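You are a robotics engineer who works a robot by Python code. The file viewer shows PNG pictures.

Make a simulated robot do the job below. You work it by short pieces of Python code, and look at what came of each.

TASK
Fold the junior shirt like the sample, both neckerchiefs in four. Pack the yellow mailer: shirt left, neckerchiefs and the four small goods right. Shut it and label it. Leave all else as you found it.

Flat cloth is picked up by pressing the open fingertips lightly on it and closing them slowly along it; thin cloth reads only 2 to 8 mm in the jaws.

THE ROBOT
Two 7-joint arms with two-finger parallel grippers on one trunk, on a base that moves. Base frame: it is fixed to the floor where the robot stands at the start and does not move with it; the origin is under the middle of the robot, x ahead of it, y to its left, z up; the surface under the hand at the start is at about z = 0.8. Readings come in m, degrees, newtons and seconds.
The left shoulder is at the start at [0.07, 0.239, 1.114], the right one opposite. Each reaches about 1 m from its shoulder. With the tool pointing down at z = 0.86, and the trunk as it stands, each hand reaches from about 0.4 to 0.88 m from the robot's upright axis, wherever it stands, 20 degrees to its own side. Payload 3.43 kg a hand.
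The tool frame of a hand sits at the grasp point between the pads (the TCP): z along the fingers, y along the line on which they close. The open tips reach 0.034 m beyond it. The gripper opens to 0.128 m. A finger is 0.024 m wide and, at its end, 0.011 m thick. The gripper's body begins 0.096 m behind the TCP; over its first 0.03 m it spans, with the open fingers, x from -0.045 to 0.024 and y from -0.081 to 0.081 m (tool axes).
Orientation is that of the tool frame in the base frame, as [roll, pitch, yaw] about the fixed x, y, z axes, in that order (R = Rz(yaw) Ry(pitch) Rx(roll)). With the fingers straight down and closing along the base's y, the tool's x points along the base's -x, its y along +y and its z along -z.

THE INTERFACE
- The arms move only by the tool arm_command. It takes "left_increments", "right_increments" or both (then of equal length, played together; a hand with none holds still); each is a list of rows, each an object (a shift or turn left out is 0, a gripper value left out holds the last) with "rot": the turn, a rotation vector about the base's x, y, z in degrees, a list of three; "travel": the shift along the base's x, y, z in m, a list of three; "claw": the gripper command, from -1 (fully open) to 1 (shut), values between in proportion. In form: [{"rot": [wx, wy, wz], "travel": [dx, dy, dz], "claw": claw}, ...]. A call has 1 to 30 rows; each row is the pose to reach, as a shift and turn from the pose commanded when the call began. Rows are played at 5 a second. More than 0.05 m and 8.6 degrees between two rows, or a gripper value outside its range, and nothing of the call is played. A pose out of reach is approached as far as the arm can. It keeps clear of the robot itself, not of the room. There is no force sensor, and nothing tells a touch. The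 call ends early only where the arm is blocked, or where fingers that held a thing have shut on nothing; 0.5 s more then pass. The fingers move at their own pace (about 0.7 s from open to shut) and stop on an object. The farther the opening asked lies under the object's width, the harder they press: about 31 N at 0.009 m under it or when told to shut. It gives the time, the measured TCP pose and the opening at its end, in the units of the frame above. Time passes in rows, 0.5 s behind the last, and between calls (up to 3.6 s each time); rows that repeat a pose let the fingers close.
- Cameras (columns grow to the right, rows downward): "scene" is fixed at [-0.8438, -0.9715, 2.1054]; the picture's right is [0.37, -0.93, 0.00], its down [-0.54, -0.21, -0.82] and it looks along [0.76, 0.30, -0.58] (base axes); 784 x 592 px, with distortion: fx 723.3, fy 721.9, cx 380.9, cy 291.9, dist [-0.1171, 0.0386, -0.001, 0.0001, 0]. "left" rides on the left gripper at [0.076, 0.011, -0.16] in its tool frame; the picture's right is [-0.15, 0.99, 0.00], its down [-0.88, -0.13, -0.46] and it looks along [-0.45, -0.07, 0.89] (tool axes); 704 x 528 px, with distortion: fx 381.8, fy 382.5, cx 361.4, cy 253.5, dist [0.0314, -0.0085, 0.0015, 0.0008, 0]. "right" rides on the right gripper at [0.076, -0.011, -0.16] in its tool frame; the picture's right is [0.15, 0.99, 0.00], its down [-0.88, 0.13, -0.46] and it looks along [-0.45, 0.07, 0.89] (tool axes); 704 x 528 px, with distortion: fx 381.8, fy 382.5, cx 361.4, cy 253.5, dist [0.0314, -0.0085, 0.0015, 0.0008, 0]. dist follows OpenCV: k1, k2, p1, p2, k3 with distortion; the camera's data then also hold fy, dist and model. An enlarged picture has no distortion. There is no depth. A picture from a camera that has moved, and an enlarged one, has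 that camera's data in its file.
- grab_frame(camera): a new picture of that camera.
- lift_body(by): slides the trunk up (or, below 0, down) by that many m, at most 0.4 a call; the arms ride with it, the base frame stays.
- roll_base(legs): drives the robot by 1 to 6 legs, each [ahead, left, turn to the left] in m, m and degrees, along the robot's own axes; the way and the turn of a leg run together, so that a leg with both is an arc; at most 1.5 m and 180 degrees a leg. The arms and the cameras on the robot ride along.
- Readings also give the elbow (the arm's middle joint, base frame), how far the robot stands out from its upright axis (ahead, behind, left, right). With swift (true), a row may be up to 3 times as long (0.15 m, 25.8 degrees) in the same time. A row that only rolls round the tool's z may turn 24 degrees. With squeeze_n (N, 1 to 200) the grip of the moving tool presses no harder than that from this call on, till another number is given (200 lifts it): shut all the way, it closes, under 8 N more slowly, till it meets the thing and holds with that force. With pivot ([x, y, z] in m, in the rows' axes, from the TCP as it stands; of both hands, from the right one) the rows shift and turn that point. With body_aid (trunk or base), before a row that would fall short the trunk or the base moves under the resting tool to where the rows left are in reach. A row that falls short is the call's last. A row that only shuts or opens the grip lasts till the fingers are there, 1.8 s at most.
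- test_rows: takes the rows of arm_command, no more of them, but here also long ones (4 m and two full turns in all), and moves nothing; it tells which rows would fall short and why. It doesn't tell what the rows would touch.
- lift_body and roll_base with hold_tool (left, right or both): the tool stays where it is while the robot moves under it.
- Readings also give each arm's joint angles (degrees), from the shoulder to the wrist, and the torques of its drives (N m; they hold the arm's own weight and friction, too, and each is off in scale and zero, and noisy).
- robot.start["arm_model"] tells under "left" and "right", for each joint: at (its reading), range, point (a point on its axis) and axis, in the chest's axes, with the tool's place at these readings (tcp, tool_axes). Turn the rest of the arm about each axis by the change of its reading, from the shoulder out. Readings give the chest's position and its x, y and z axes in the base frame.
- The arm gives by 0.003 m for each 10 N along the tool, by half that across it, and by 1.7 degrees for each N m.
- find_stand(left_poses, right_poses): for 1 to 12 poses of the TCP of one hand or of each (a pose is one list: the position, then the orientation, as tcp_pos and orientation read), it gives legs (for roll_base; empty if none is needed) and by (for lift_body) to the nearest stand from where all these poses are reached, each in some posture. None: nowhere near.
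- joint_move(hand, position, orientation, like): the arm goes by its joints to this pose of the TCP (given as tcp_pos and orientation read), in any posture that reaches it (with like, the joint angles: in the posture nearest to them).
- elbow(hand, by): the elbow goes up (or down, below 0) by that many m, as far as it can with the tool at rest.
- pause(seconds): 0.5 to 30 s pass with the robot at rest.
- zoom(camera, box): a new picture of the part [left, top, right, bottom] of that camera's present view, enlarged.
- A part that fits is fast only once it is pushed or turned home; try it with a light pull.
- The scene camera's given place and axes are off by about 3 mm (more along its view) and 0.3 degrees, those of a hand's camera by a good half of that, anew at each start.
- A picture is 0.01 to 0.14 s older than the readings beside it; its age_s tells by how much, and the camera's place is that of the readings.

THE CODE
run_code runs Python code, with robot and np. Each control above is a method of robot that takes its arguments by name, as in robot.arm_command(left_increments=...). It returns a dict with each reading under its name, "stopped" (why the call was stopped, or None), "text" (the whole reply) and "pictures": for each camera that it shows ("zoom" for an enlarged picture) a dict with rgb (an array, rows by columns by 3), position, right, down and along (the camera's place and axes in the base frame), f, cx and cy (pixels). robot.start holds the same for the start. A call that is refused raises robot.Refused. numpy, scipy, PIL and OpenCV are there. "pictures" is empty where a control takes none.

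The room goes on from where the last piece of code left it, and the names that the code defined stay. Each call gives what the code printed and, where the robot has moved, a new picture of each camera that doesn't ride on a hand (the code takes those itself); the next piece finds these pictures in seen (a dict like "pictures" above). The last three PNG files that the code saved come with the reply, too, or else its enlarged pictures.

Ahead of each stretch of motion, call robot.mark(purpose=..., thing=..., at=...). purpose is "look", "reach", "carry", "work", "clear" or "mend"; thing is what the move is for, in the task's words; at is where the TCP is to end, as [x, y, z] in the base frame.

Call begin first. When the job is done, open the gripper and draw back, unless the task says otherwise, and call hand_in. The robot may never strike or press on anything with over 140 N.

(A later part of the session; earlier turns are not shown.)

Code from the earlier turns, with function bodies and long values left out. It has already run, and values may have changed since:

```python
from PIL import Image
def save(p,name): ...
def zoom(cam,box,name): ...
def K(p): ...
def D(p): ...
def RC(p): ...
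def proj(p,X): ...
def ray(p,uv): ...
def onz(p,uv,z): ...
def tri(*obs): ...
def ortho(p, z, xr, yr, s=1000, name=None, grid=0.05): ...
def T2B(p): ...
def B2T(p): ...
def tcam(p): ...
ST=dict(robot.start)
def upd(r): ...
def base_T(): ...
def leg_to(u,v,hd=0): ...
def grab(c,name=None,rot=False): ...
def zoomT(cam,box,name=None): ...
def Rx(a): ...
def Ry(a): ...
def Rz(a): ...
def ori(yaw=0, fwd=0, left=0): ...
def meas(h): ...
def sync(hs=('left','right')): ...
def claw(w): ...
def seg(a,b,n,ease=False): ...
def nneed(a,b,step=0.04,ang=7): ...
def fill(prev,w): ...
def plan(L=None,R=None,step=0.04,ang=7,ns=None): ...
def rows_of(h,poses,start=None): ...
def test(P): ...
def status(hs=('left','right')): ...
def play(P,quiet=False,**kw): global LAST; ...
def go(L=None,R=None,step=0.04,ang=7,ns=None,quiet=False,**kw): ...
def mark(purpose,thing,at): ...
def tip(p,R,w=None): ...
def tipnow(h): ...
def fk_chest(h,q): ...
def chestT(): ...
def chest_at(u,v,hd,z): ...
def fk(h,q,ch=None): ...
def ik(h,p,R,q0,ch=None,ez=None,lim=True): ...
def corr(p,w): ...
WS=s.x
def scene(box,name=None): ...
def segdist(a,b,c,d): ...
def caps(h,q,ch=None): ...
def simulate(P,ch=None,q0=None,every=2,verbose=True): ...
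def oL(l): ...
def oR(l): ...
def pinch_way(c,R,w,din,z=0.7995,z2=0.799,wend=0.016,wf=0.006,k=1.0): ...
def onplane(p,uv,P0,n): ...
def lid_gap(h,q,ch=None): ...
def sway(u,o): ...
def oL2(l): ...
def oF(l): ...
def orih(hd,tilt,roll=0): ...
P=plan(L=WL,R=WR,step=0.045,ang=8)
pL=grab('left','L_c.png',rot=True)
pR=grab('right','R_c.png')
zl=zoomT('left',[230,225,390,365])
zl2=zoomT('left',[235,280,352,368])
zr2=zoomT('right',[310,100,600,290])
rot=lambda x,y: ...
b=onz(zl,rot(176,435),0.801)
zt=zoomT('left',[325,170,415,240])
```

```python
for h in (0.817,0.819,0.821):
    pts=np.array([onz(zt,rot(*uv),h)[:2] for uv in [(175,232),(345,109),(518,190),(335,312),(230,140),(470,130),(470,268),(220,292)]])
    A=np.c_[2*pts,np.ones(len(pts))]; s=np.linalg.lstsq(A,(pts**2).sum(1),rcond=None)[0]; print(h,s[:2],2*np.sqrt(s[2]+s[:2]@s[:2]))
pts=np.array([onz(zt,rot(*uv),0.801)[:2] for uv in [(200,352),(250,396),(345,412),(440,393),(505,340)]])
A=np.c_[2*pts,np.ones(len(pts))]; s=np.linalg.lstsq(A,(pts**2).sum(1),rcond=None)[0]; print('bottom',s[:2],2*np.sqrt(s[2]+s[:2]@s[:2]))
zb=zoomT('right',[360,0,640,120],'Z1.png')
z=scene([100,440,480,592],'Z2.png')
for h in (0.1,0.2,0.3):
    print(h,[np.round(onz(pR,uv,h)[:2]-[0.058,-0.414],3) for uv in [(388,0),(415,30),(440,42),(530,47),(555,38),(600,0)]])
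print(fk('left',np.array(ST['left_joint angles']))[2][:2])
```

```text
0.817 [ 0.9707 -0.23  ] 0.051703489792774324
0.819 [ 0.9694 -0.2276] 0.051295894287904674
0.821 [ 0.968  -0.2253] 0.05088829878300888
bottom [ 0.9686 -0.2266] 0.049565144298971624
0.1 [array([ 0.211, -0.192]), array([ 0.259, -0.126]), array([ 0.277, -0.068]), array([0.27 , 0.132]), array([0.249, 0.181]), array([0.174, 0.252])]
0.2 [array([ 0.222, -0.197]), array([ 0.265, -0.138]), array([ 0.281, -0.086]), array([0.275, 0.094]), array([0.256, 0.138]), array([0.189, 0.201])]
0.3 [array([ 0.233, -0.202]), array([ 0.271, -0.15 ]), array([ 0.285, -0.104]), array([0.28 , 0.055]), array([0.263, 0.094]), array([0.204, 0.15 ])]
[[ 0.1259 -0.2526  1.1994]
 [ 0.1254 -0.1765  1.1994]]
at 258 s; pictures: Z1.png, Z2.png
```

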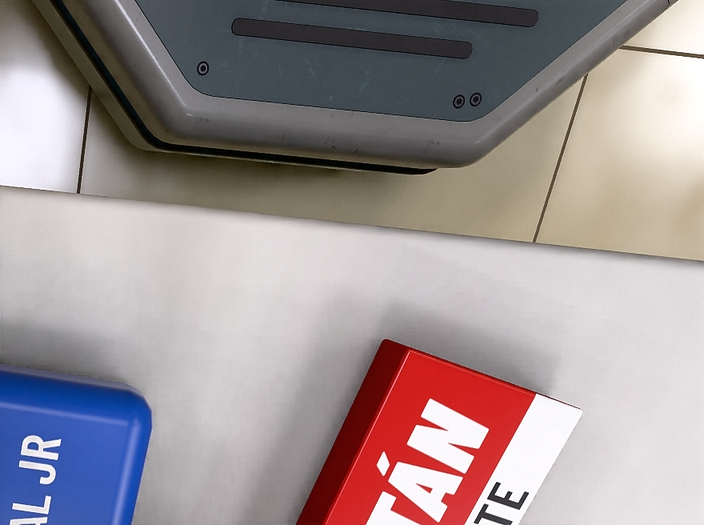

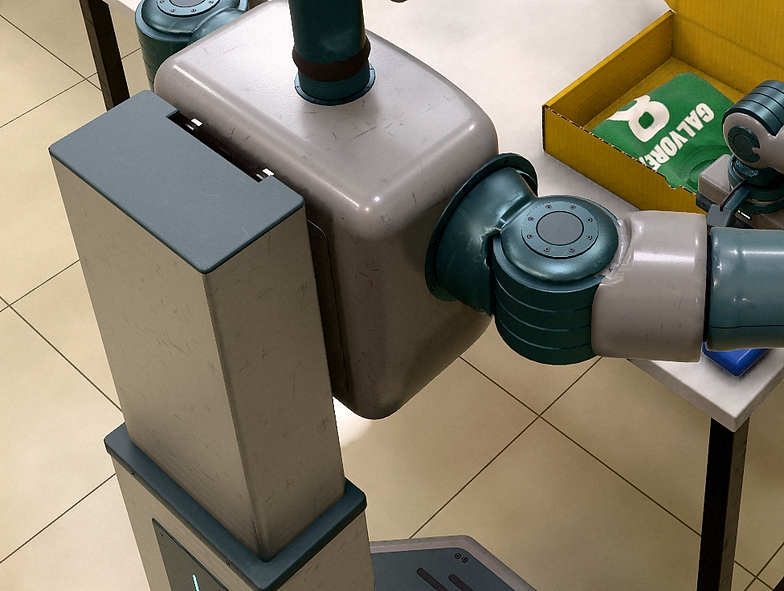

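```python
Rc=ori(-2.5,0,0)
mark('reach','blue mouthguard case',[0.449,-0.642,0.84])
ok=go(R=[tip([0.449,-0.642,0.806],Rc,0.076)],ns=[3],quiet=True)
ok=go(R=[(None,None,0.0),(None,None,0.0)],ns=[1,1],squeeze_n=10)
pR=grab('right','R_c.png')
```

```text
right tcp [ 0.4503 -0.6418  0.8401] err mm [1.3 0.2 0.1] rot err [ 0.2  0.2 -0.2] w 0.0555 q [80.9, 51.9, -104.7, 138.8, -110.4, 80.0, -87.6] tq [17.32, 0.79, 6.48, 2.86, 0.15, -0.13, -0.05]
t 261.6 chest z 1.2003
at 262 s; pictures: scene, R_c.png
```

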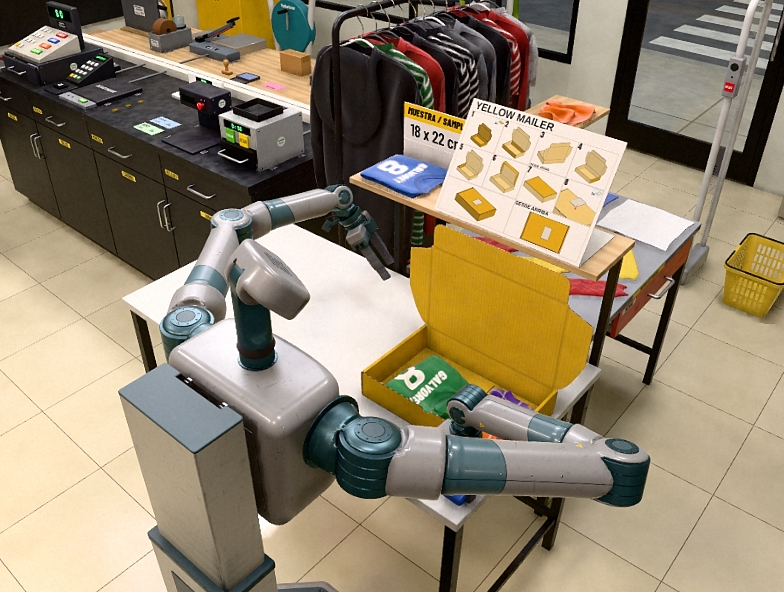

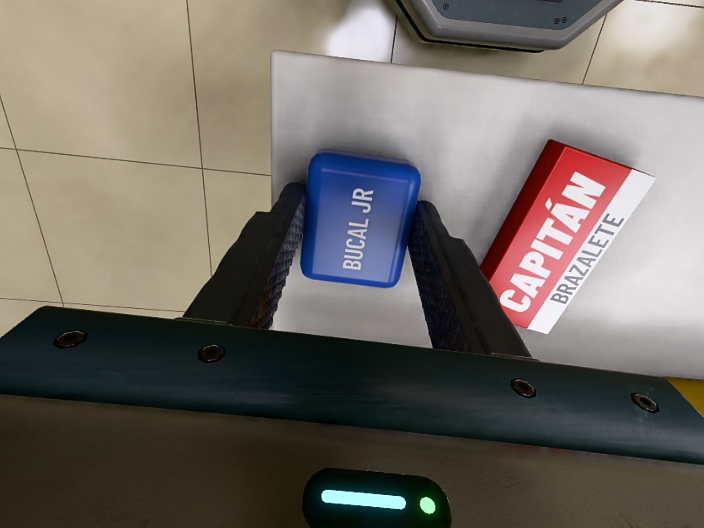

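```python
mark('carry','blue mouthguard case',[0.748,-0.588,0.851])
WR=[tip([0.457,-0.641,0.865],ori(-2,0,0),0.0),tip([0.495,-0.632,0.91],ori(-2,0,0)),tip([0.60,-0.612,0.918],ori(-1,1,0)),tip([0.725,-0.591,0.885],ori(0,3,0))]
P=plan(R=WR)
o=simulate(P,every=3,verbose=False)
print([ (lid_gap('right',q['right'])[0],round(q['right'][3])) for i,d,es,q in o])
r=test(P)
if 'every row' in r['text']: ok=play(P)
pR=grab('right','R_c.png'); ortho(pR,0.81,(0.54,0.83),(-0.70,-0.46),2500,'O1.png',0.02)
```

```text
[((0.287, 'body'), 137), ((0.201, 'body'), 122), ((0.108, 'body'), 104), ((0.048, 'body'), 91)]
every row is in reach
right tcp [ 0.7237 -0.5907  0.9189] err mm [ 0.5  0.3 -0.1] rot err [-0.1 -0.   0.1] w 0.0555 q [90.5, 33.2, -96.8, 92.0, -92.7, 81.8, -120.6] tq [29.47, 0.76, 9.68, 0.3, 0.01, 0.0, -0.09]
t 265.1 chest z 1.1964
at 265 s; pictures: scene, R_c.png, O1.png
```

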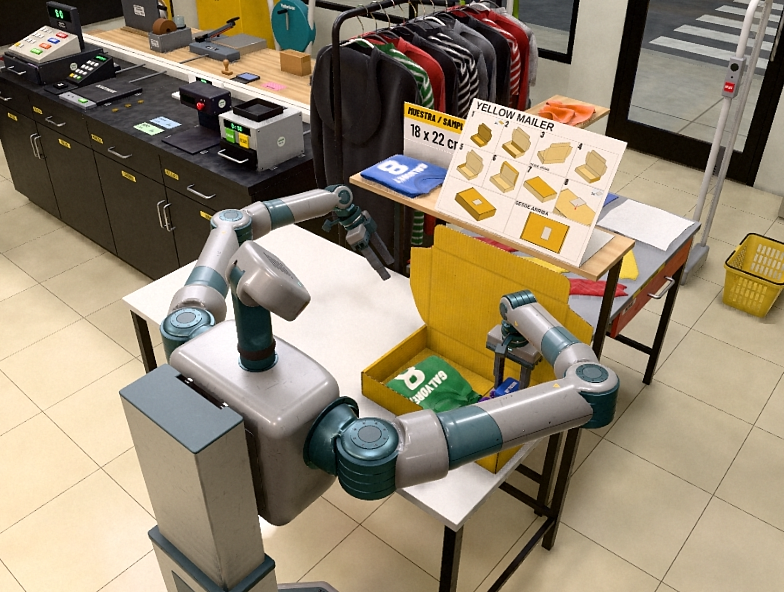

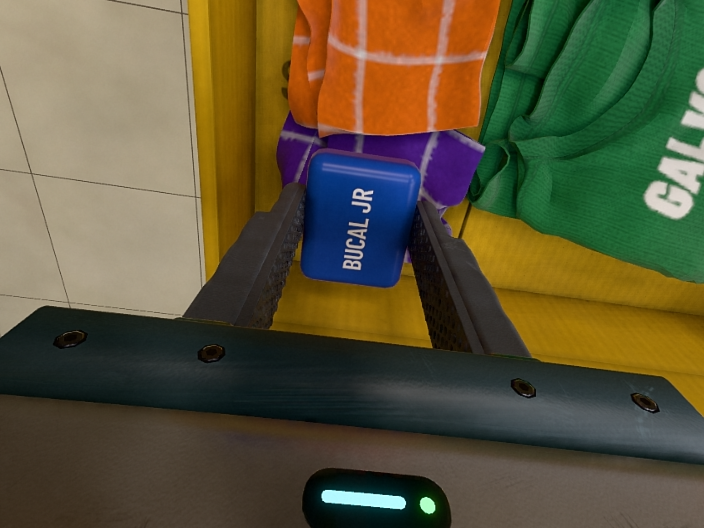

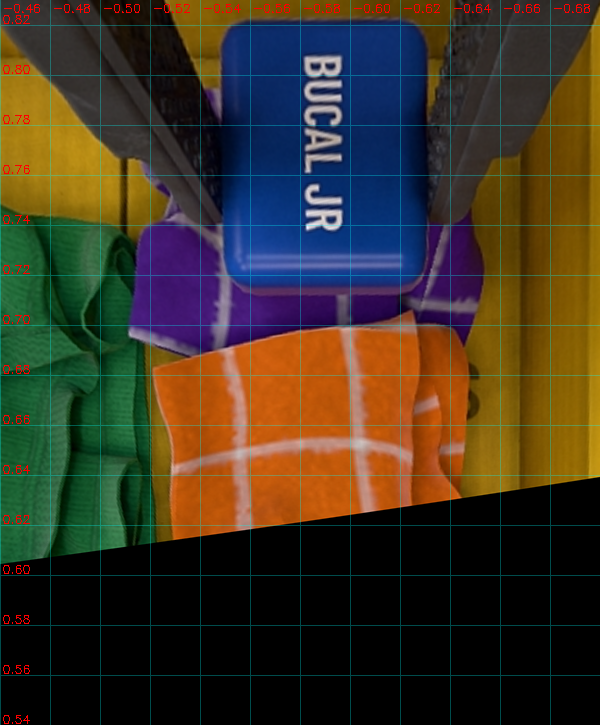

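```python
ok=go(R=[tip([0.745,-0.589,0.845],ori(0,3,0),0.0),tip([0.749,-0.588,0.816],ori(0,2,0))],ns=[1,2])
mark('clear','blue mouthguard case',[0.73,-0.585,0.92])
ok=go(R=[(None,None,0.067),tip([0.745,-0.588,0.855],ori(0,2,0),0.068),tip([0.70,-0.582,0.90],ori(-2,2,0),0.07)],ns=[1,2,2],quiet=True)
pR=grab('right','R_c.png')
mark('reach','armband carton',[0.456,-0.5395,0.839])
ok=go(R=[tip([0.52,-0.55,0.908],ori(-9,0,0),0.07),tip([0.462,-0.541,0.87],ori(-12.5,0,0),0.07)])
pR2=grab('right','R_d.png'); ortho(pR2,0.818,(0.38,0.53),(-0.62,-0.46),3500,'O1.png',0.02)
```

```text
right tcp [ 0.7484 -0.5877  0.8495] err mm [ 0.6  0.3 -0.5] rot err [0.1 0.2 0.1] w 0.0555 q [84.7, 29.4, -98.8, 82.5, -94.8, 76.9, -125.6] tq [30.19, 0.29, 9.39, 0.1, -0.11, -0.06, -0.02]
t 266.3 chest z 1.2002
right tcp [ 0.4623 -0.5409  0.9042] err mm [0.3 0.1 0.2] rot err [ 0.2 -0.3  0. ] w 0.0703 q [87.7, 35.5, -99.1, 137.0, -99.5, 84.1, -65.0] tq [21.45, -0.27, 7.33, 1.05, 0.09, -0.16, -0.08]
t 270.3 chest z 1.2002
at 270 s; pictures: scene, R_c.png, R_d.png, O1.png
```

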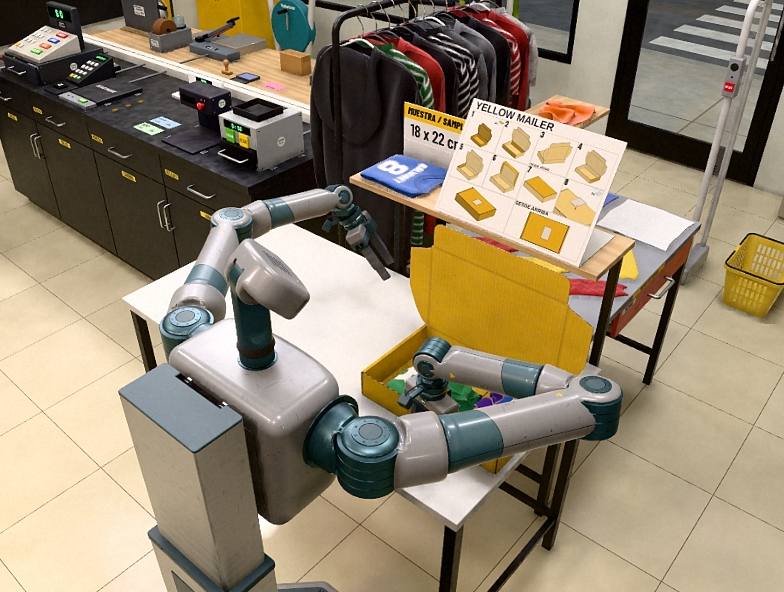

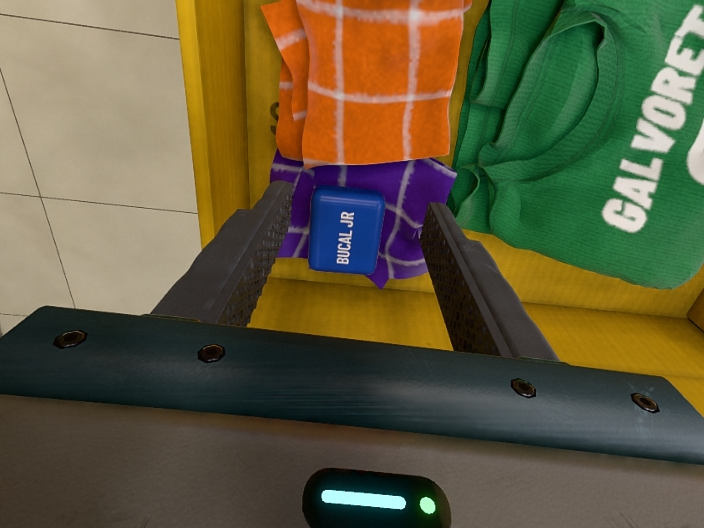

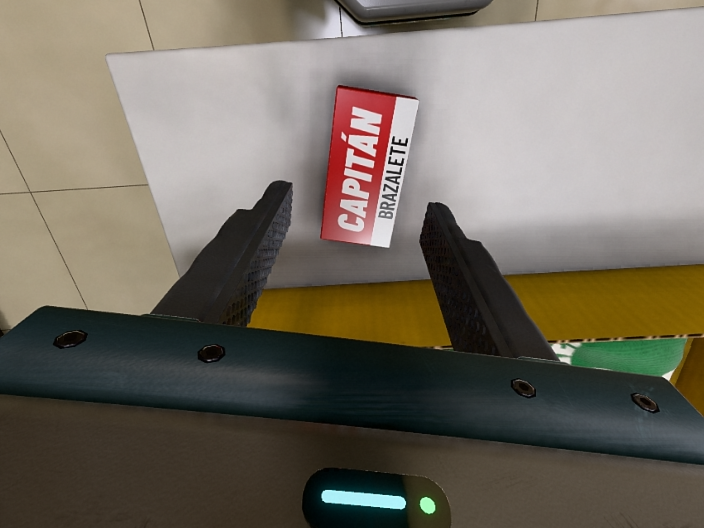

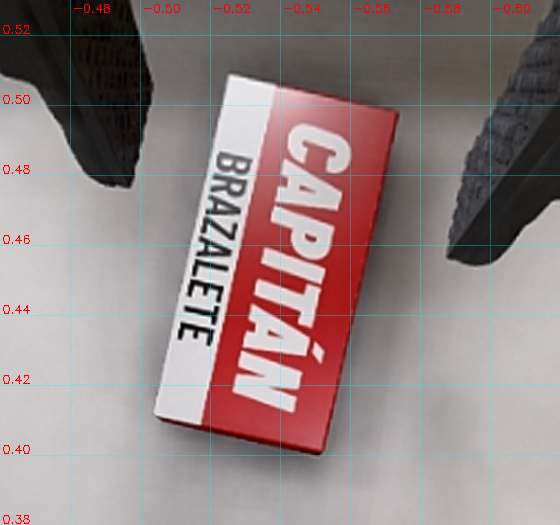

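```python
Rc=ori(-12.5,0,0)
ok=go(R=[tip([0.4555,-0.5385,0.8045],Rc,0.068)],ns=[3],quiet=True)
ok=go(R=[(None,None,0.0),(None,None,0.0)],ns=[1,1],squeeze_n=5)
pR=grab('right','R_c.png')
```

```text
right tcp [ 0.456  -0.538   0.8383] err mm [ 0.5  0.5 -0.2] rot err [0.  0.1 0.1] w 0.0496 q [81.2, 34.3, -104.1, 134.6, -108.9, 81.8, -64.6] tq [21.54, -0.16, 6.9, 2.62, 0.02, -0.02, 0.01]
t 273.1 chest z 1.1994
at 273 s; pictures: scene, R_c.png
```

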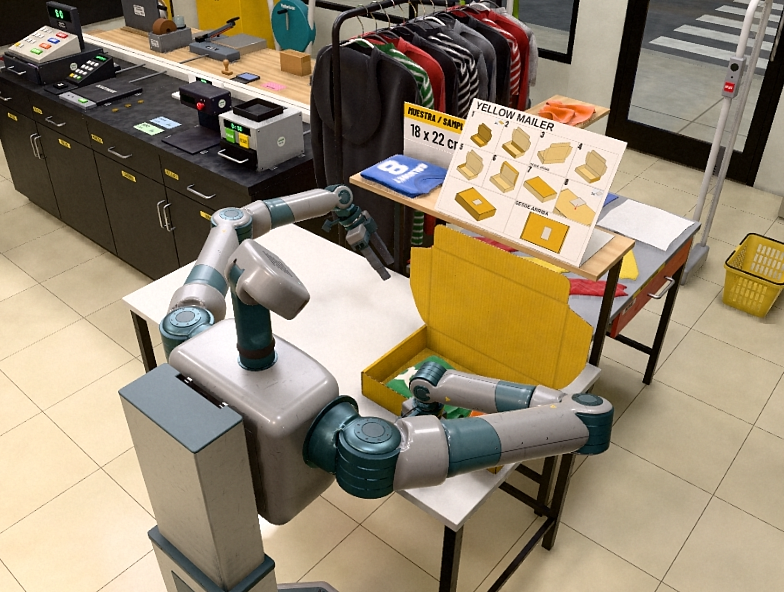

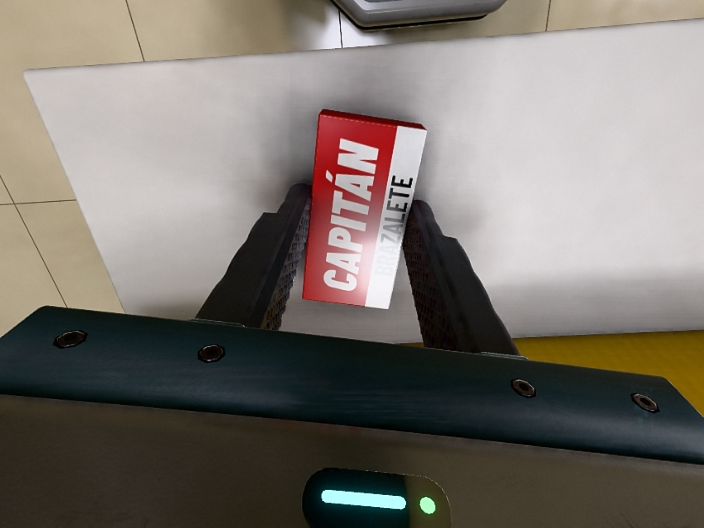

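```python
mark('carry','armband carton',[0.642,-0.56,0.849])
WR=[tip([0.460,-0.54,0.865],ori(-11,0,0),0.0),tip([0.492,-0.544,0.908],ori(-8,0,0)),tip([0.59,-0.555,0.912],ori(-2,0,0)),tip([0.638,-0.560,0.885],ori(0,0,0)),tip([0.642,-0.560,0.84],ori(0,0,0)),tip([0.642,-0.560,0.816],ori(0,0,0))]
P=plan(R=WR,ns=[None,None,None,2,2,2])
r=test(P)
if 'every row' in r['text']: ok=play(P)
pR=grab('right','R_c.png')
```

```text
every row is in reach
right tcp [ 0.6427 -0.5596  0.8499] err mm [ 0.7  0.4 -0.1] rot err [ 0.2  0.2 -0.1] w 0.0496 q [84.3, 33.4, -99.6, 103.3, -97.7, 78.5, -108.5] tq [26.01, 0.36, 9.47, 0.73, -0.02, -0.15, 0.0]
t 276.2 chest z 1.2009
at 276 s; pictures: scene, R_c.png
```

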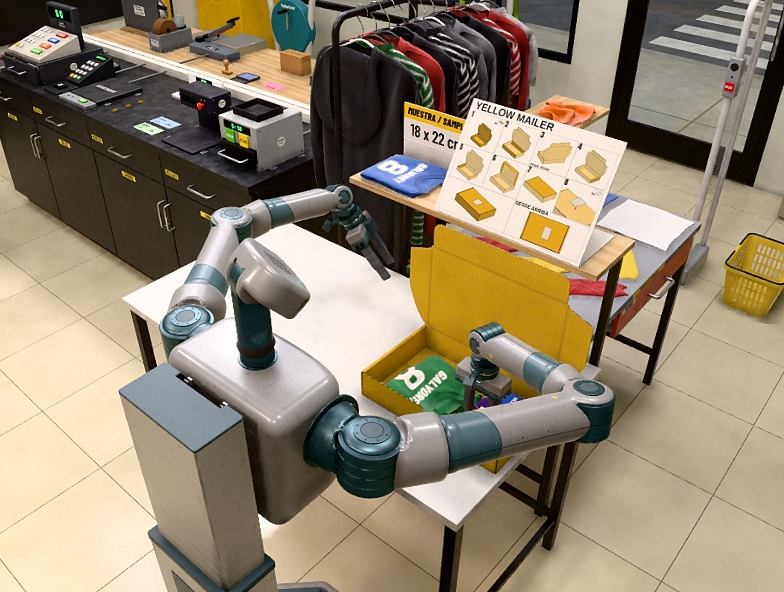

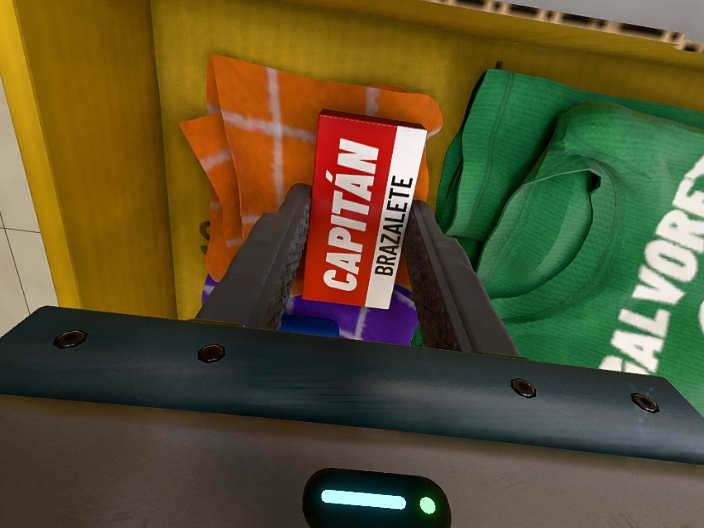

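```python
ch=chest_at(0.15,-0.40,0,1.2)
g=np.array([0.945,-0.59,0.808])
qr=np.array(ST['right_joint angles'])
for hd in (45,60,75,90):
  for tl in (30,42):
    for nm,R_,q0 in (('near',orih(hd,tl),[80,35,-98,40,-110,60,-160]),('far',orih(hd-180,-tl),[80,35,-98,40,-110,60,20]),('nearflip',orih(hd,tl),[80,35,-98,40,70,-60,20])):
        q,e,ea,pts=ik('right',tip(g,R_)[0],R_,np.array(q0,float),ch)
        print(hd,tl,nm,round(e*1000),round(ea),np.round(q),lid_gap('right',q,ch)[:2])
```

```text
45 30 near 13 4 [  93.   34. -122.   81.  -90.   30. -172.] [(-0.042, 'fore'), (-0.039, 'wrist')]
45 30 far 0 0 [ 75.  36. -89.  74. -95.  50.  -8.] [(-0.044, 'fore'), (-0.013, 'wrist')]
45 30 nearflip 0 0 [ 75.  36. -89.  74.  85. -50.  -8.] [(-0.045, 'fore'), (-0.017, 'cam')]
45 42 near 8 3 [  94.   36. -130.   83.  -90.   11. -172.] [(-0.044, 'wrist'), (-0.036, 'fore')]
45 42 far 0 0 [ 70.  42. -87.  79. -96.  36. -10.] [(-0.047, 'fore'), (-0.045, 'wrist')]
45 42 nearflip 0 0 [ 70.  42. -87.  79.  84. -36. -10.] [(-0.047, 'fore'), (-0.045, 'wrist')]
60 30 near 35 13 [ 102.   28. -144.   86.  -90.   12. -172.] [(-0.046, 'wrist'), (-0.035, 'body')]
60 30 far 0 0 [ 72.  34. -81.  65. -86.  57. -35.] [(-0.046, 'fore'), (-0.002, 'body')]
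60 30 nearflip 0 0 [ 72.  34. -81.  65.  94. -57. -35.] [(-0.046, 'fore'), (0.007, 'body')]
60 42 near 2 1 [  97.   28. -147.   68. -164.  -26.  -99.] [(-0.03, 'fore'), (-0.01, 'wrist')]
60 42 far 0 0 [ 65.  38. -73.  68. -81.  49. -43.] [(-0.026, 'fore'), (-0.015, 'body')]
60 42 nearflip 0 0 [ 65.  38. -73.  68.  99. -49. -43.] [(-0.026, 'fore'), (-0.008, 'wrist')]
75 30 near 54 20 [ 103.   27. -147.   88. -102.    6. -172.] [(-0.045, 'wrist'), (-0.036, 'body')]
75 30 far 0 0 [ 71.  29. -76.  54. -81.  67. -59.] [(-0.039, 'fore'), (0.014, 'body')]
75 30 nearflip 0 0 [ 71.  29. -76.  54.  99. -67. -59.] [(-0.039, 'fore'), (0.019, 'body')]
75 42 near 5 4 [  92.   24. -147.   52. -164.  -46. -108.] [(-0.011, 'fore'), (0.009, 'body')]
75 42 far 0 0 [ 65.  31. -66.  52. -74.  65. -68.] [(-0.008, 'fore'), (0.008, 'body')]
75 42 nearflip 0 0 [ 65.  31. -66.  52. 106. -65. -68.] [(-0.008, 'fore'), (0.011, 'body')]
90 30 near 69 26 [ 101.   28. -147.   88. -116.    1. -172.] [(-0.045, 'wrist'), (-0.036, 'body')]
90 30 far 0 0 [ 73.  22. -72.  36. -79.  78. -82.] [(-0.039, 'fore'), (0.035, 'body')]
90 30 nearflip 0 0 [ 73.  22. -72.  36. 101. -78. -82.] [(-0.038, 'fore'), (0.035, 'body')]
90 42 near 3 5 [  74.   11. -147.    2. -164.  -85. -110.] [(-0.034, 'fore'), (0.034, 'body')]
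90 42 far 0 0 [ 70.  19. -63.  24. -73.  82. -95.] [(-0.024, 'fore'), (0.035, 'body')]
90 42 nearflip 0 0 [ 70.  19. -63.  24. 107. -82. -95.] [(-0.024, 'fore'), (0.035, 'body')]
at 276 s; pictures: none, as the robot has not moved
```

```python
pS=corr(grab('scene'),WS)
for uv in [(703-0,527-465),(703-55,527-525)]:
    print('post',[np.round(onplane(pL,uv,np.array([uu,0,0]),np.array([1.,0,0])),3) for uu in (1.04,1.06)])
for uv in [(394,215),(394,268),(403,268)]:
    print('post scene',[np.round(onplane(pS,uv,np.array([uu,0,0]),np.array([1.,0,0])),3) for uu in (1.04,1.06,1.08)])
for uv in [(350,178),(597,277),(634,241)]:
    print('board',[np.round(onz(pS,uv,h),3) for h in (1.1,1.15,1.2)])
for cz in (1.12,1.2):
  ch=chest_at(0.15,-0.41,0,cz)
  for hd in (70,80,90):
    for tl in (45,52,58):
        R_=orih(hd-180,-tl)
        q,e,ea,pts=ik('right',tip(g,R_)[0],R_,np.array([80,35,-90,40,-90,60,-60],float),ch,ez=cz-0.05)
        print(cz,hd,tl,round(e*1000),round(ea),np.round(q),lid_gap('right',q,ch)[:3])
```

```text
post [array([1.04 , 0.038, 0.883]), array([1.06 , 0.035, 0.868])]
post [array([1.04 , 0.036, 0.818]), array([1.06 , 0.033, 0.797])]
post scene [array([1.04 , 0.042, 1.02 ]), array([1.06 , 0.058, 1.006]), array([1.08 , 0.074, 0.991])]
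post scene [array([1.04 , 0.039, 0.826]), array([1.06 , 0.055, 0.809]), array([1.08 , 0.072, 0.792])]
post scene [array([1.04 , 0.002, 0.842]), array([1.06 , 0.018, 0.825]), array([1.08 , 0.034, 0.808])]
board [array([1.023, 0.207, 1.1  ]), array([0.948, 0.137, 1.15 ]), array([0.874, 0.068, 1.2  ])]
board [array([ 1.016, -0.64 ,  1.1  ]), array([ 0.942, -0.668,  1.15 ]), array([ 0.868, -0.695,  1.2  ])]
board [array([ 1.246, -0.638,  1.1  ]), array([ 1.16 , -0.665,  1.15 ]), array([ 1.075, -0.693,  1.2  ])]
1.12 70 45 0 0 [ 82.  38. -95.  65. -52.  49. -62.] [(-0.002, 'body'), (0.001, 'fore'), (0.023, 'wrist')]
1.12 70 52 0 0 [  82.   40. -101.   64.  -36.   45.  -74.] [(-0.006, 'body'), (0.017, 'fore'), (0.023, 'wrist')]
1.12 70 58 0 0 [  82.   40. -106.   63.  -21.   43.  -87.] [(-0.009, 'body'), (0.023, 'wrist'), (0.028, 'fore')]
1.12 80 45 0 0 [ 82.  33. -96.  53. -44.  61. -77.] [(0.011, 'fore'), (0.015, 'body'), (0.054, 'wrist')]
1.12 80 52 0 0 [  83.   34. -103.   51.  -28.   59.  -88.] [(0.013, 'body'), (0.027, 'fore'), (0.054, 'wrist')]
1.12 80 58 0 0 [  83.   33. -110.   48.  -13.   59.  -98.] [(0.012, 'body'), (0.038, 'fore'), (0.054, 'wrist')]
1.12 90 45 0 0 [  83.   26. -100.   36.  -37.   74.  -92.] [(0.002, 'fore'), (0.035, 'body'), (0.082, 'wrist')]
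1.12 90 52 0 0 [  84.   24. -114.   30.  -15.   76. -102.] [(0.01, 'fore'), (0.035, 'body'), (0.082, 'wrist')]
1.12 90 58 0 0 [  84.   19. -139.   21.   16.   83. -111.] [(0.008, 'fore'), (0.035, 'body'), (0.083, 'wrist')]
1.2 70 45 0 0 [  84.   33. -116.   58.  -27.   41.  -81.] [(-0.002, 'body'), (-0.002, 'fore'), (0.023, 'wrist')]
1.2 70 52 0 0 [  84.   33. -123.   57.   -5.   41.  -98.] [(-0.006, 'body'), (0.012, 'fore'), (0.023, 'wrist')]
1.2 70 58 0 0 [  85.   32. -131.   54.   16.   44. -113.] [(-0.009, 'body'), (0.023, 'fore'), (0.023, 'wrist')]
1.2 80 45 0 0 [  84.   27. -124.   45.  -13.   55.  -96.] [(0.001, 'fore'), (0.015, 'body'), (0.054, 'wrist')]
1.2 80 52 0 0 [  85.   24. -138.   41.   12.   58. -110.] [(0.012, 'fore'), (0.013, 'body'), (0.054, 'wrist')]
1.2 80 58 0 0 [  83.   22. -147.   36.   29.   65. -118.] [(0.012, 'body'), (0.018, 'fore'), (0.054, 'wrist')]
1.2 90 45 0 0 [  82.   15. -147.   21.   13.   75. -111.] [(-0.025, 'fore'), (0.035, 'body'), (0.082, 'wrist')]
1.2 90 52 5 1 [  71.   15.  -68.    9.  -58.   85. -106.] [(-0.016, 'fore'), (0.029, 'body'), (0.075, 'wrist')]
1.2 90 58 11 2 [  69.   16.  -69.   10.  -51.   86. -108.] [(-0.002, 'fore'), (0.021, 'body'), (0.068, 'wrist')]
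at 276 s; pictures: none, as the robot has not moved
```

```python
za=scene([560,220,720,420],'Z1.png'); zb=scene([335,160,475,290],'Z2.png'); zc=scene([520,380,720,580],'Z3.png')
```

```text
at 276 s; pictures: Z1.png, Z2.png, Z3.png
```

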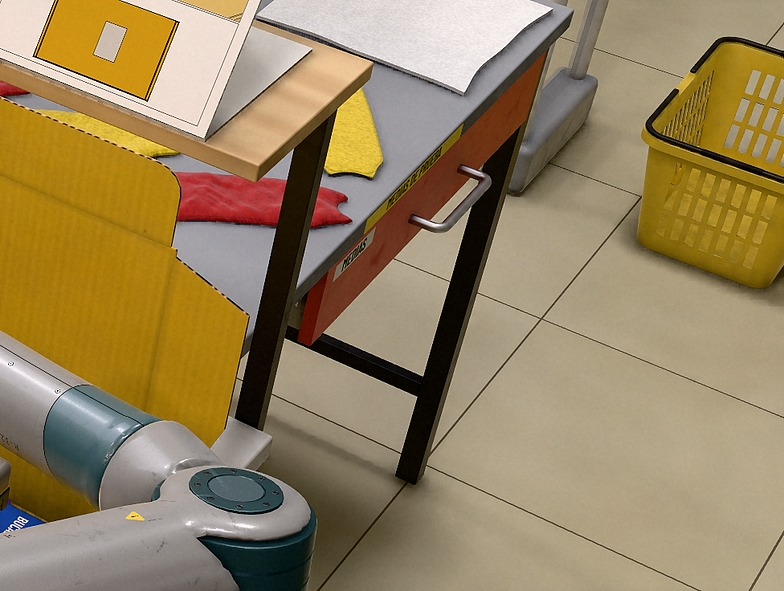

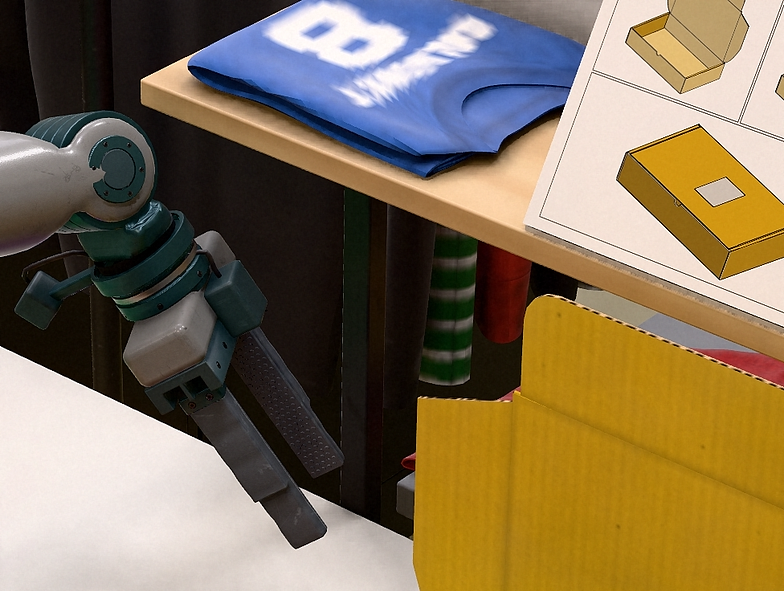

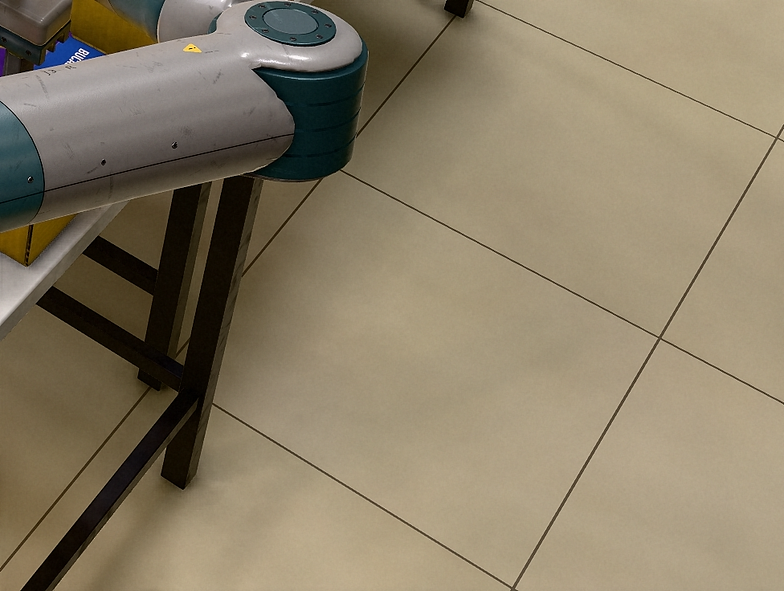

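```python
U=lambda p,uv,uu:np.round(onplane(p,uv,np.array([uu,0,0]),np.array([1.,0,0])),3)
print('right post',U(za,(237,416),1.045),U(za,(258,429),1.045),U(za,(293,150),1.045),U(za,(322,128),1.045),U(za,(335,115),1.075))
print('left post',U(zb,(343,190),1.045),U(zb,(341,500),1.045),U(zb,(368,200),1.045),U(zb,(386,205),1.075))
for h in (1.15,1.18,1.2,1.22):
    print(h,np.round(onz(zb,(141,80),h),3),np.round(onz(za,(258,166),h),3),np.round(onz(za,(373,63),h),3),'under',U(za,(256,181),onz(za,(258,166),h)[0]))
q=np.array(ST['left_joint angles']); print(np.round(fk('left',q)[2],3))
```

```text
right post [ 1.045 -0.658  0.809] [ 1.045 -0.681  0.805] [ 1.045 -0.656  1.111] [ 1.045 -0.676  1.143] [ 1.075 -0.675  1.141]
left post [1.045 0.045 1.064] [1.045 0.044 0.814] [1.045 0.024 1.064] [1.075 0.032 1.045]
1.15 [0.951 0.141 1.15 ] [ 0.945 -0.666  1.15 ] [ 1.163 -0.668  1.15 ] under [ 0.945 -0.667  1.135]
1.18 [0.906 0.099 1.18 ] [ 0.9   -0.682  1.18 ] [ 1.112 -0.684  1.18 ] under [ 0.9   -0.683  1.166]
1.2 [0.877 0.071 1.2  ] [ 0.87  -0.693  1.2  ] [ 1.077 -0.695  1.2  ] under [ 0.87  -0.694  1.186]
1.22 [0.847 0.043 1.22 ] [ 0.841 -0.705  1.22 ] [ 1.043 -0.706  1.22 ] under [ 0.841 -0.705  1.206]
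[[ 0.127 -0.252  1.201]
 [ 0.126 -0.176  1.201]
 [ 0.219 -0.087  1.202]
 [ 0.459  0.095  1.203]
 [ 0.572  0.103  1.196]
 [ 0.794  0.051  1.179]
 [ 0.81   0.025  1.133]]
at 276 s; pictures: none, as the robot has not moved
```

```python
def box_gap(h,q,lo,hi,ch=None):
    lo=np.array(lo);hi=np.array(hi);out=[]
    for k,(a,b,rr) in caps(h,q,ch).items():
        t=np.linspace(0,1,25)[:,None]; A=a+(b-a)*t
        out.append((round(float(np.linalg.norm(np.maximum(0,np.maximum(lo-A,A-hi)),axis=1).min()-rr),3),k))
    return min(out)
def shelf_gap(h,q,ch=None):
    return min(box_gap(h,q,[0.86,-0.70,1.183],[1.08,0.07,1.21],ch),box_gap(h,q,[1.04,-0.685,0.8],[1.08,-0.653,1.2],ch),box_gap(h,q,[1.04,0.015,0.8],[1.08,0.055,1.2],ch))
WR=[(None,None,0.060),tip([0.642,-0.561,0.86],ori(0,0,0),0.061),tip([0.642,-0.60,0.93],orih(-20,-4),0.065),tip([0.66,-0.72,1.0],orih(-70,-20),0.07),tip([0.70,-0.85,1.03],orih(-120,-42),0.08)]
P=plan(R=WR,ns=[1,2,None,None,None],step=0.045,ang=8)
o=simulate(P,every=2,verbose=False)
for i,d,es,q in o: print(i,es,lid_gap('right',q['right'])[:2],shelf_gap('right',q['right']),np.round(q['right']))
ch=chest_at(0.15,-0.41,0,1.10)
print(lid_gap('right',o[-1][3]['right'],ch),shelf_gap('right',o[-1][3]['right'],ch))
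ql=np.array(ST['left_joint angles'])
print('left now',shelf_gap('left',ql),'after',shelf_gap('left',ql,ch),lid_gap('left',ql,ch),fk('left',ql,ch)[0])
r=test(P)
```

```text
1 [0] [(0.123, 'body'), (0.123, 'fore')] (0.181, 'fore') [  86.   34.  -99.  104.  -96.   80. -109.]
3 [0] [(0.113, 'body'), (0.117, 'fore')] (0.164, 'fore') [  89.   36.  -97.  104.  -91.   83. -105.]
5 [0] [(0.094, 'body'), (0.105, 'fore')] (0.15, 'fore') [ 93.  39. -95. 103. -84.  87. -96.]
7 [0] [(0.073, 'body'), (0.091, 'fore')] (0.135, 'body') [ 94.  44. -93. 100. -79.  87. -90.]
9 [0] [(0.056, 'body'), (0.096, 'fore')] (0.113, 'body') [ 95.  48. -92.  97. -74.  88. -83.]
11 [0] [(0.053, 'body'), (0.106, 'wrist')] (0.1, 'body') [ 95.  53. -91.  93. -69.  88. -76.]
13 [0] [(0.071, 'body'), (0.127, 'wrist')] (0.124, 'body') [ 95.  58. -90.  91. -66.  85. -70.]
15 [0] [(0.12, 'body'), (0.126, 'fing')] (0.174, 'body') [ 94.  64. -89.  90. -63.  79. -64.]
17 [0] [(0.129, 'fing'), (0.176, 'body')] (0.231, 'body') [ 93.  70. -88.  89. -60.  73. -58.]
19 [0] [(0.144, 'fing'), (0.23, 'body')] (0.25, 'fing') [ 92.  75. -88.  89. -58.  65. -52.]
[(0.095, 'fing'), (0.162, 'cam'), (0.18, 'body')] (0.22, 'cam')
left now (0.016, 'fore') after (0.028, 'body') [(0.127, 'body'), (0.176, 'fing'), (0.18, 'wrist')] [ 0.9576 -0.0571  0.8845]
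every row is in reach
at 276 s; pictures: scene
```

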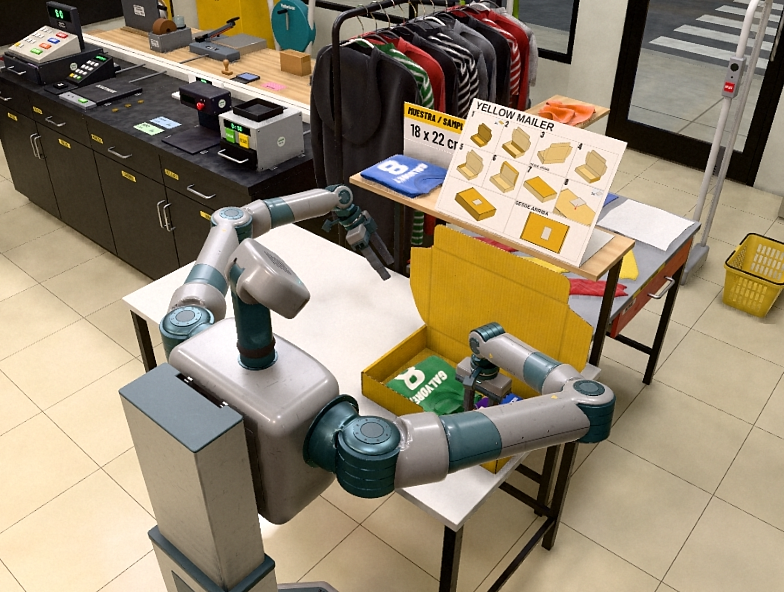

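```python
mark('clear','armband carton',[0.69,-0.87,1.055])
WL=[(None,None,None),(None,None,None),tip([0.872,-0.082,0.947],orih(-57,33)),tip([0.869,-0.093,0.944],orih(-56,33)),tip([0.865,-0.105,0.94],orih(-55,33))]
P=plan(L=WL,R=WR,ns=[1,2,None,None,None],step=0.045,ang=8)
o=simulate(P,every=4,verbose=False)
print([(shelf_gap('left',q['left']),lid_gap('left',q['left'])[0]) for i,d,es,q in o])
print(shelf_gap('left',o[-1][3]['left'],ch))
ok=play(P)
mark('reach','pin tin',[0.86,-0.09,0.868])
r=upd(robot.lift_body(by=-0.10)); sync(); print(r['text'][:200]); status()
pR=grab('right','R_c.png'); pL=grab('left','L_c.png',rot=True)
```

```text
[((0.015, 'fore'), (0.11, 'fing')), ((0.02, 'fore'), (0.102, 'fing')), ((0.023, 'fore'), (0.096, 'fing')), ((0.027, 'fore'), (0.089, 'fing')), ((0.031, 'fore'), (0.082, 'fing'))]
(0.043, 'body')
left tcp [ 0.8547 -0.089   0.9684] err mm [ 0.3  0.8 -0.1] rot err [ 0.2  0.  -0.3] w 0.0733 q [90.7, 44.6, -97.0, 65.4, 114.6, -58.1, -42.3] tq [19.28, -1.01, 9.84, 0.17, 0.16, 0.5, -0.1]
right tcp [ 0.6895 -0.8695  1.055 ] err mm [ 0.9  0.2 -0.3] rot err [-0.2  0.1 -0.1] w 0.0807 q [90.2, 75.0, -85.2, 89.7, -59.1, 65.9, -50.3] tq [17.46, -0.52, 10.09, 0.14, 0.53, -0.49, -0.08]
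t 282.1 chest z 1.2008
time_s: 284.0
left_tcp_pos: [0.777, -0.3669, 0.8695]
left_orientation: [179.9, 32.9, 105.3]
left_width: 0.0733
left_joint angles: [91.2, 44.5, -97.7, 65.3, 115.1, -57.9, -42.4]
left_joint torques: [19
left tcp [ 0.8546 -0.0895  0.8695] err mm [0. 0. 0.] rot err [0. 0. 0.] w 0.0733 q [91.2, 44.5, -97.7, 65.3, 115.1, -57.9, -42.4] tq [19.36, -1.03, 9.6, -0.18, 0.06, 0.58, -0.14]
right tcp [ 0.6886 -0.8685  0.9558] err mm [0. 0. 0.] rot err [0. 0. 0.] w 0.0807 q [92.4, 75.0, -87.9, 89.9, -58.4, 65.3, -50.5] tq [17.33, -1.62, 9.66, -0.25, 0.63, -0.57, -0.05]
t 284.0 chest z 1.1006
at 284 s; pictures: scene, R_c.png, L_c.png
```

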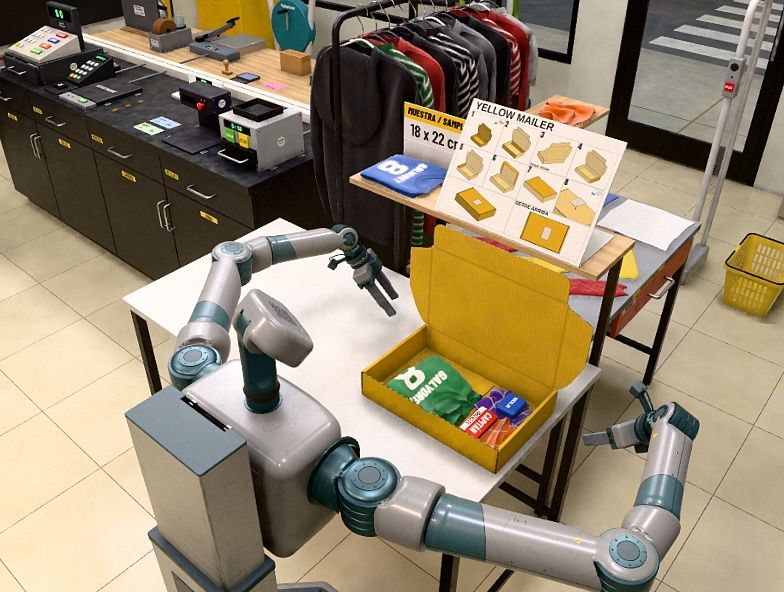

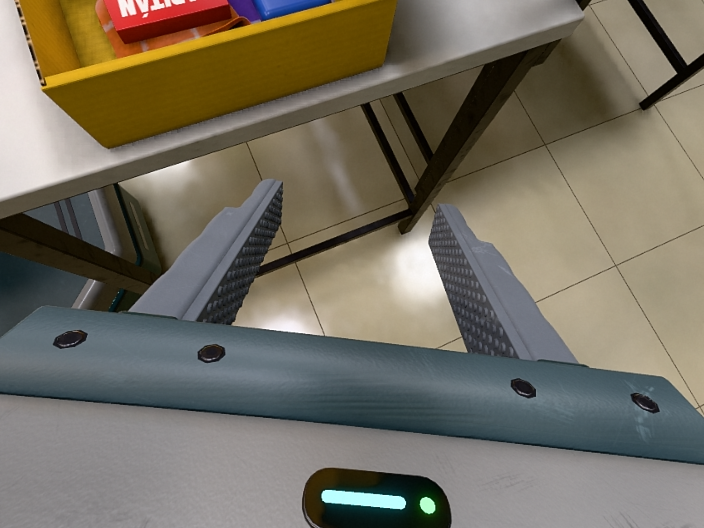

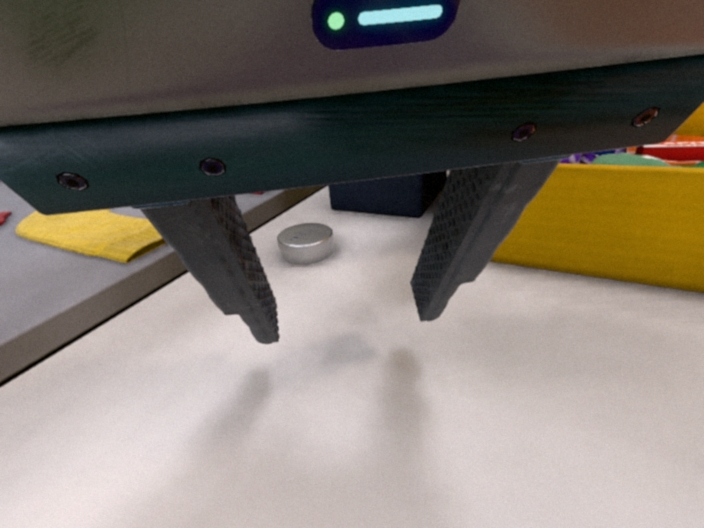

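```python
zz=zoomT('right',[0,150,260,345],'Z1.png')
print(base_T())
print('tin',[np.round(onz(pL,(703-305,527-234),h),4) for h in (0.821,)])
print('block',onz(pL,(703-331,527-210),0.801),onz(pL,(703-420,527-217),0.801))
```

```text
[ 0.0576 -0.4147  0.5   ]
tin [array([ 0.9656, -0.2229,  0.821 ])]
block [ 0.9988 -0.3284  0.801 ] [ 0.893  -0.3362  0.801 ]
at 284 s; pictures: Z1.png
```

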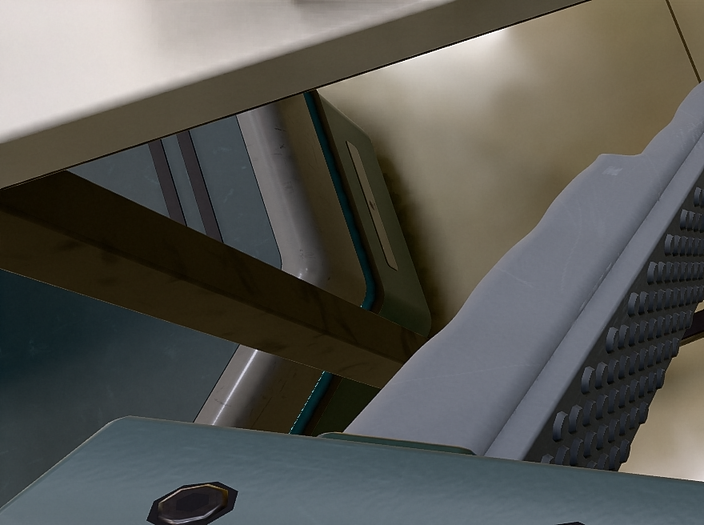

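```python
b=base_T()[:2]
for h in (0.12,0.18,0.24):
    print(h,[np.round(onz(zz,uv,h)[:2]-b,3) for uv in [(309,95),(372,300),(325,372),(292,432)]])
print([np.round(onz(zz,uv,0.04)[:2]-b,3) for uv in [(365,135),(430,330)]])
for uv in [(70,172),(425,340),(0,270),(380,388)]:
    print(uv,[np.round(onplane(zz,uv,np.array([0,vv,0]),np.array([0,1.,0])),3) for vv in (-0.645,-0.675)])
```

```text
0.12 [array([0.261, 0.126]), array([ 0.258, -0.098]), array([ 0.201, -0.149]), array([ 0.159, -0.192])]
0.18 [array([0.281, 0.089]), array([ 0.278, -0.122]), array([ 0.224, -0.169]), array([ 0.185, -0.21 ])]
0.24 [array([0.301, 0.052]), array([ 0.298, -0.145]), array([ 0.248, -0.19 ]), array([ 0.211, -0.227])]
[array([0.275, 0.11 ]), array([ 0.274, -0.119])]
(70, 172) [array([ 0.419, -0.645,  0.7  ]), array([ 0.446, -0.675,  0.749])]
(425, 340) [array([ 0.418, -0.645,  0.347]), array([ 0.445, -0.675,  0.436])]
(0, 270) [array([ 0.351, -0.645,  0.644]), array([ 0.386, -0.675,  0.699])]
(380, 388) [array([ 0.354, -0.645,  0.276]), array([ 0.388, -0.675,  0.373])]
at 284 s; pictures: none, as the robot has not moved
```

```python
mark('reach','pin tin and fourth small good',[0.947,-0.085,0.869])
r=upd(robot.roll_base(legs=[leg_to(0.15,-0.412,0.5)])); sync(); print(r['stopped'],base_T()); status()
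pR=grab('right','R_c.png'); pL=grab('left','L_c.png',rot=True)
```

```text
None [ 0.149 -0.414  0.3  ]
left tcp [ 0.9453 -0.0852  0.8694] err mm [0. 0. 0.] rot err [0. 0. 0.] w 0.0733 q [91.2, 44.5, -97.7, 65.4, 115.1, -57.8, -42.4] tq [19.57, -0.71, 9.47, -0.24, 0.05, 0.58, -0.11]
right tcp [ 0.7806 -0.8649  0.9559] err mm [0. 0. 0.] rot err [0. 0. 0.] w 0.0807 q [92.4, 75.1, -87.9, 89.8, -58.4, 65.3, -50.6] tq [17.82, -1.52, 9.93, -0.53, 0.52, -0.58, -0.12]
t 285.8 chest z 1.1006
at 286 s; pictures: scene, R_c.png, L_c.png
```

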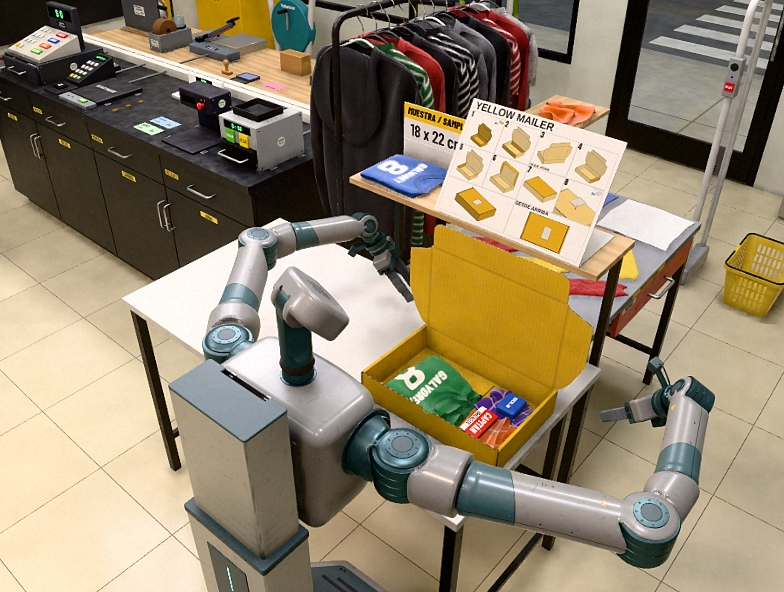

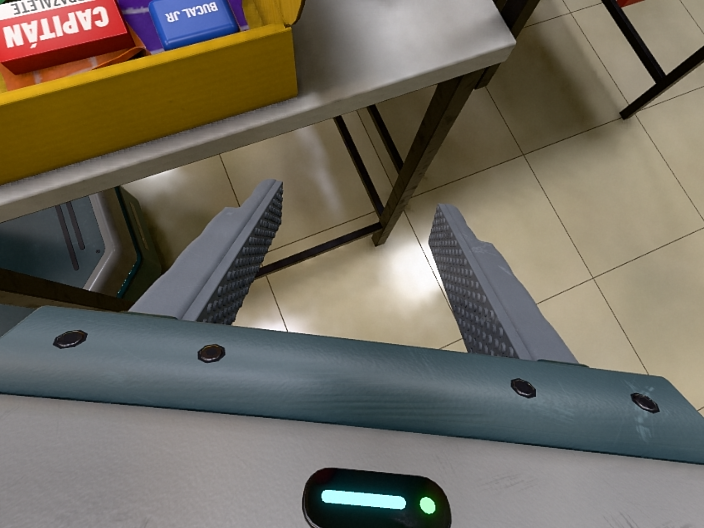

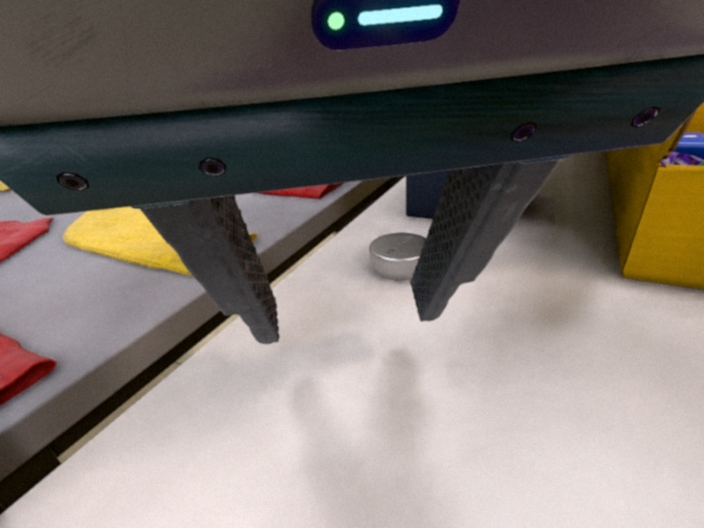

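```python
RT=orih(-58,28); hdv=np.array([np.cos(np.radians(-58)),np.sin(np.radians(-58)),0])
tinp=np.array([0.968,-0.2255,0.8095])+0.005*hdv
WL=[tip([0.952,-0.15,0.85],orih(-57,30),0.075),tip(tinp-0.045*RT[:,2],RT,0.075)]
WR=[tip([0.85,-0.82,0.925],orih(-112,-45),0.08),tip([0.905,-0.765,0.91],orih(-103,-48),0.08)]
P=plan(L=WL,R=WR,step=0.03)
o=simulate(P,every=1,verbose=False)
for i,d,es,q in o: print(i,es,lid_gap('right',q['right'])[:2],shelf_gap('right',q['right']),lid_gap('left',q['left'])[:1],shelf_gap('left',q['left']),np.round(q['right']))
r=test(P)
```

```text
0 [1436, 1527] [(1.406, 'fing'), (1.53, 'body')] (1.539, 'fing') [(1.318, 'fing')] (1.41, 'fing') [-23.   3. -74.  10. -42.  19. -43.]
1 [1439, 1539] [(1.405, 'fing'), (1.529, 'body')] (1.538, 'fing') [(1.318, 'fing')] (1.411, 'fing') [-23.   2. -73.  10. -41.  19. -44.]
2 [1442, 1551] [(1.404, 'fing'), (1.527, 'body')] (1.538, 'fing') [(1.318, 'fing')] (1.412, 'fing') [-24.   2. -72.  10. -40.  19. -46.]
3 [1445, 1558] [(1.403, 'fing'), (1.525, 'body')] (1.537, 'fing') [(1.318, 'fing')] (1.414, 'fing') [-24.   1. -70.  10. -39.  19. -47.]
4 [1449, 1566] [(1.402, 'fing'), (1.524, 'body')] (1.536, 'fing') [(1.319, 'fing')] (1.415, 'fing') [-24.   1. -69.  10. -38.  19. -48.]
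5 [1452, 1575] [(1.402, 'fing'), (1.522, 'body')] (1.536, 'fing') [(1.319, 'fing')] (1.417, 'fing') [-24.   0. -68.  10. -37.  19. -50.]
every row is in reach
at 286 s; pictures: scene
```

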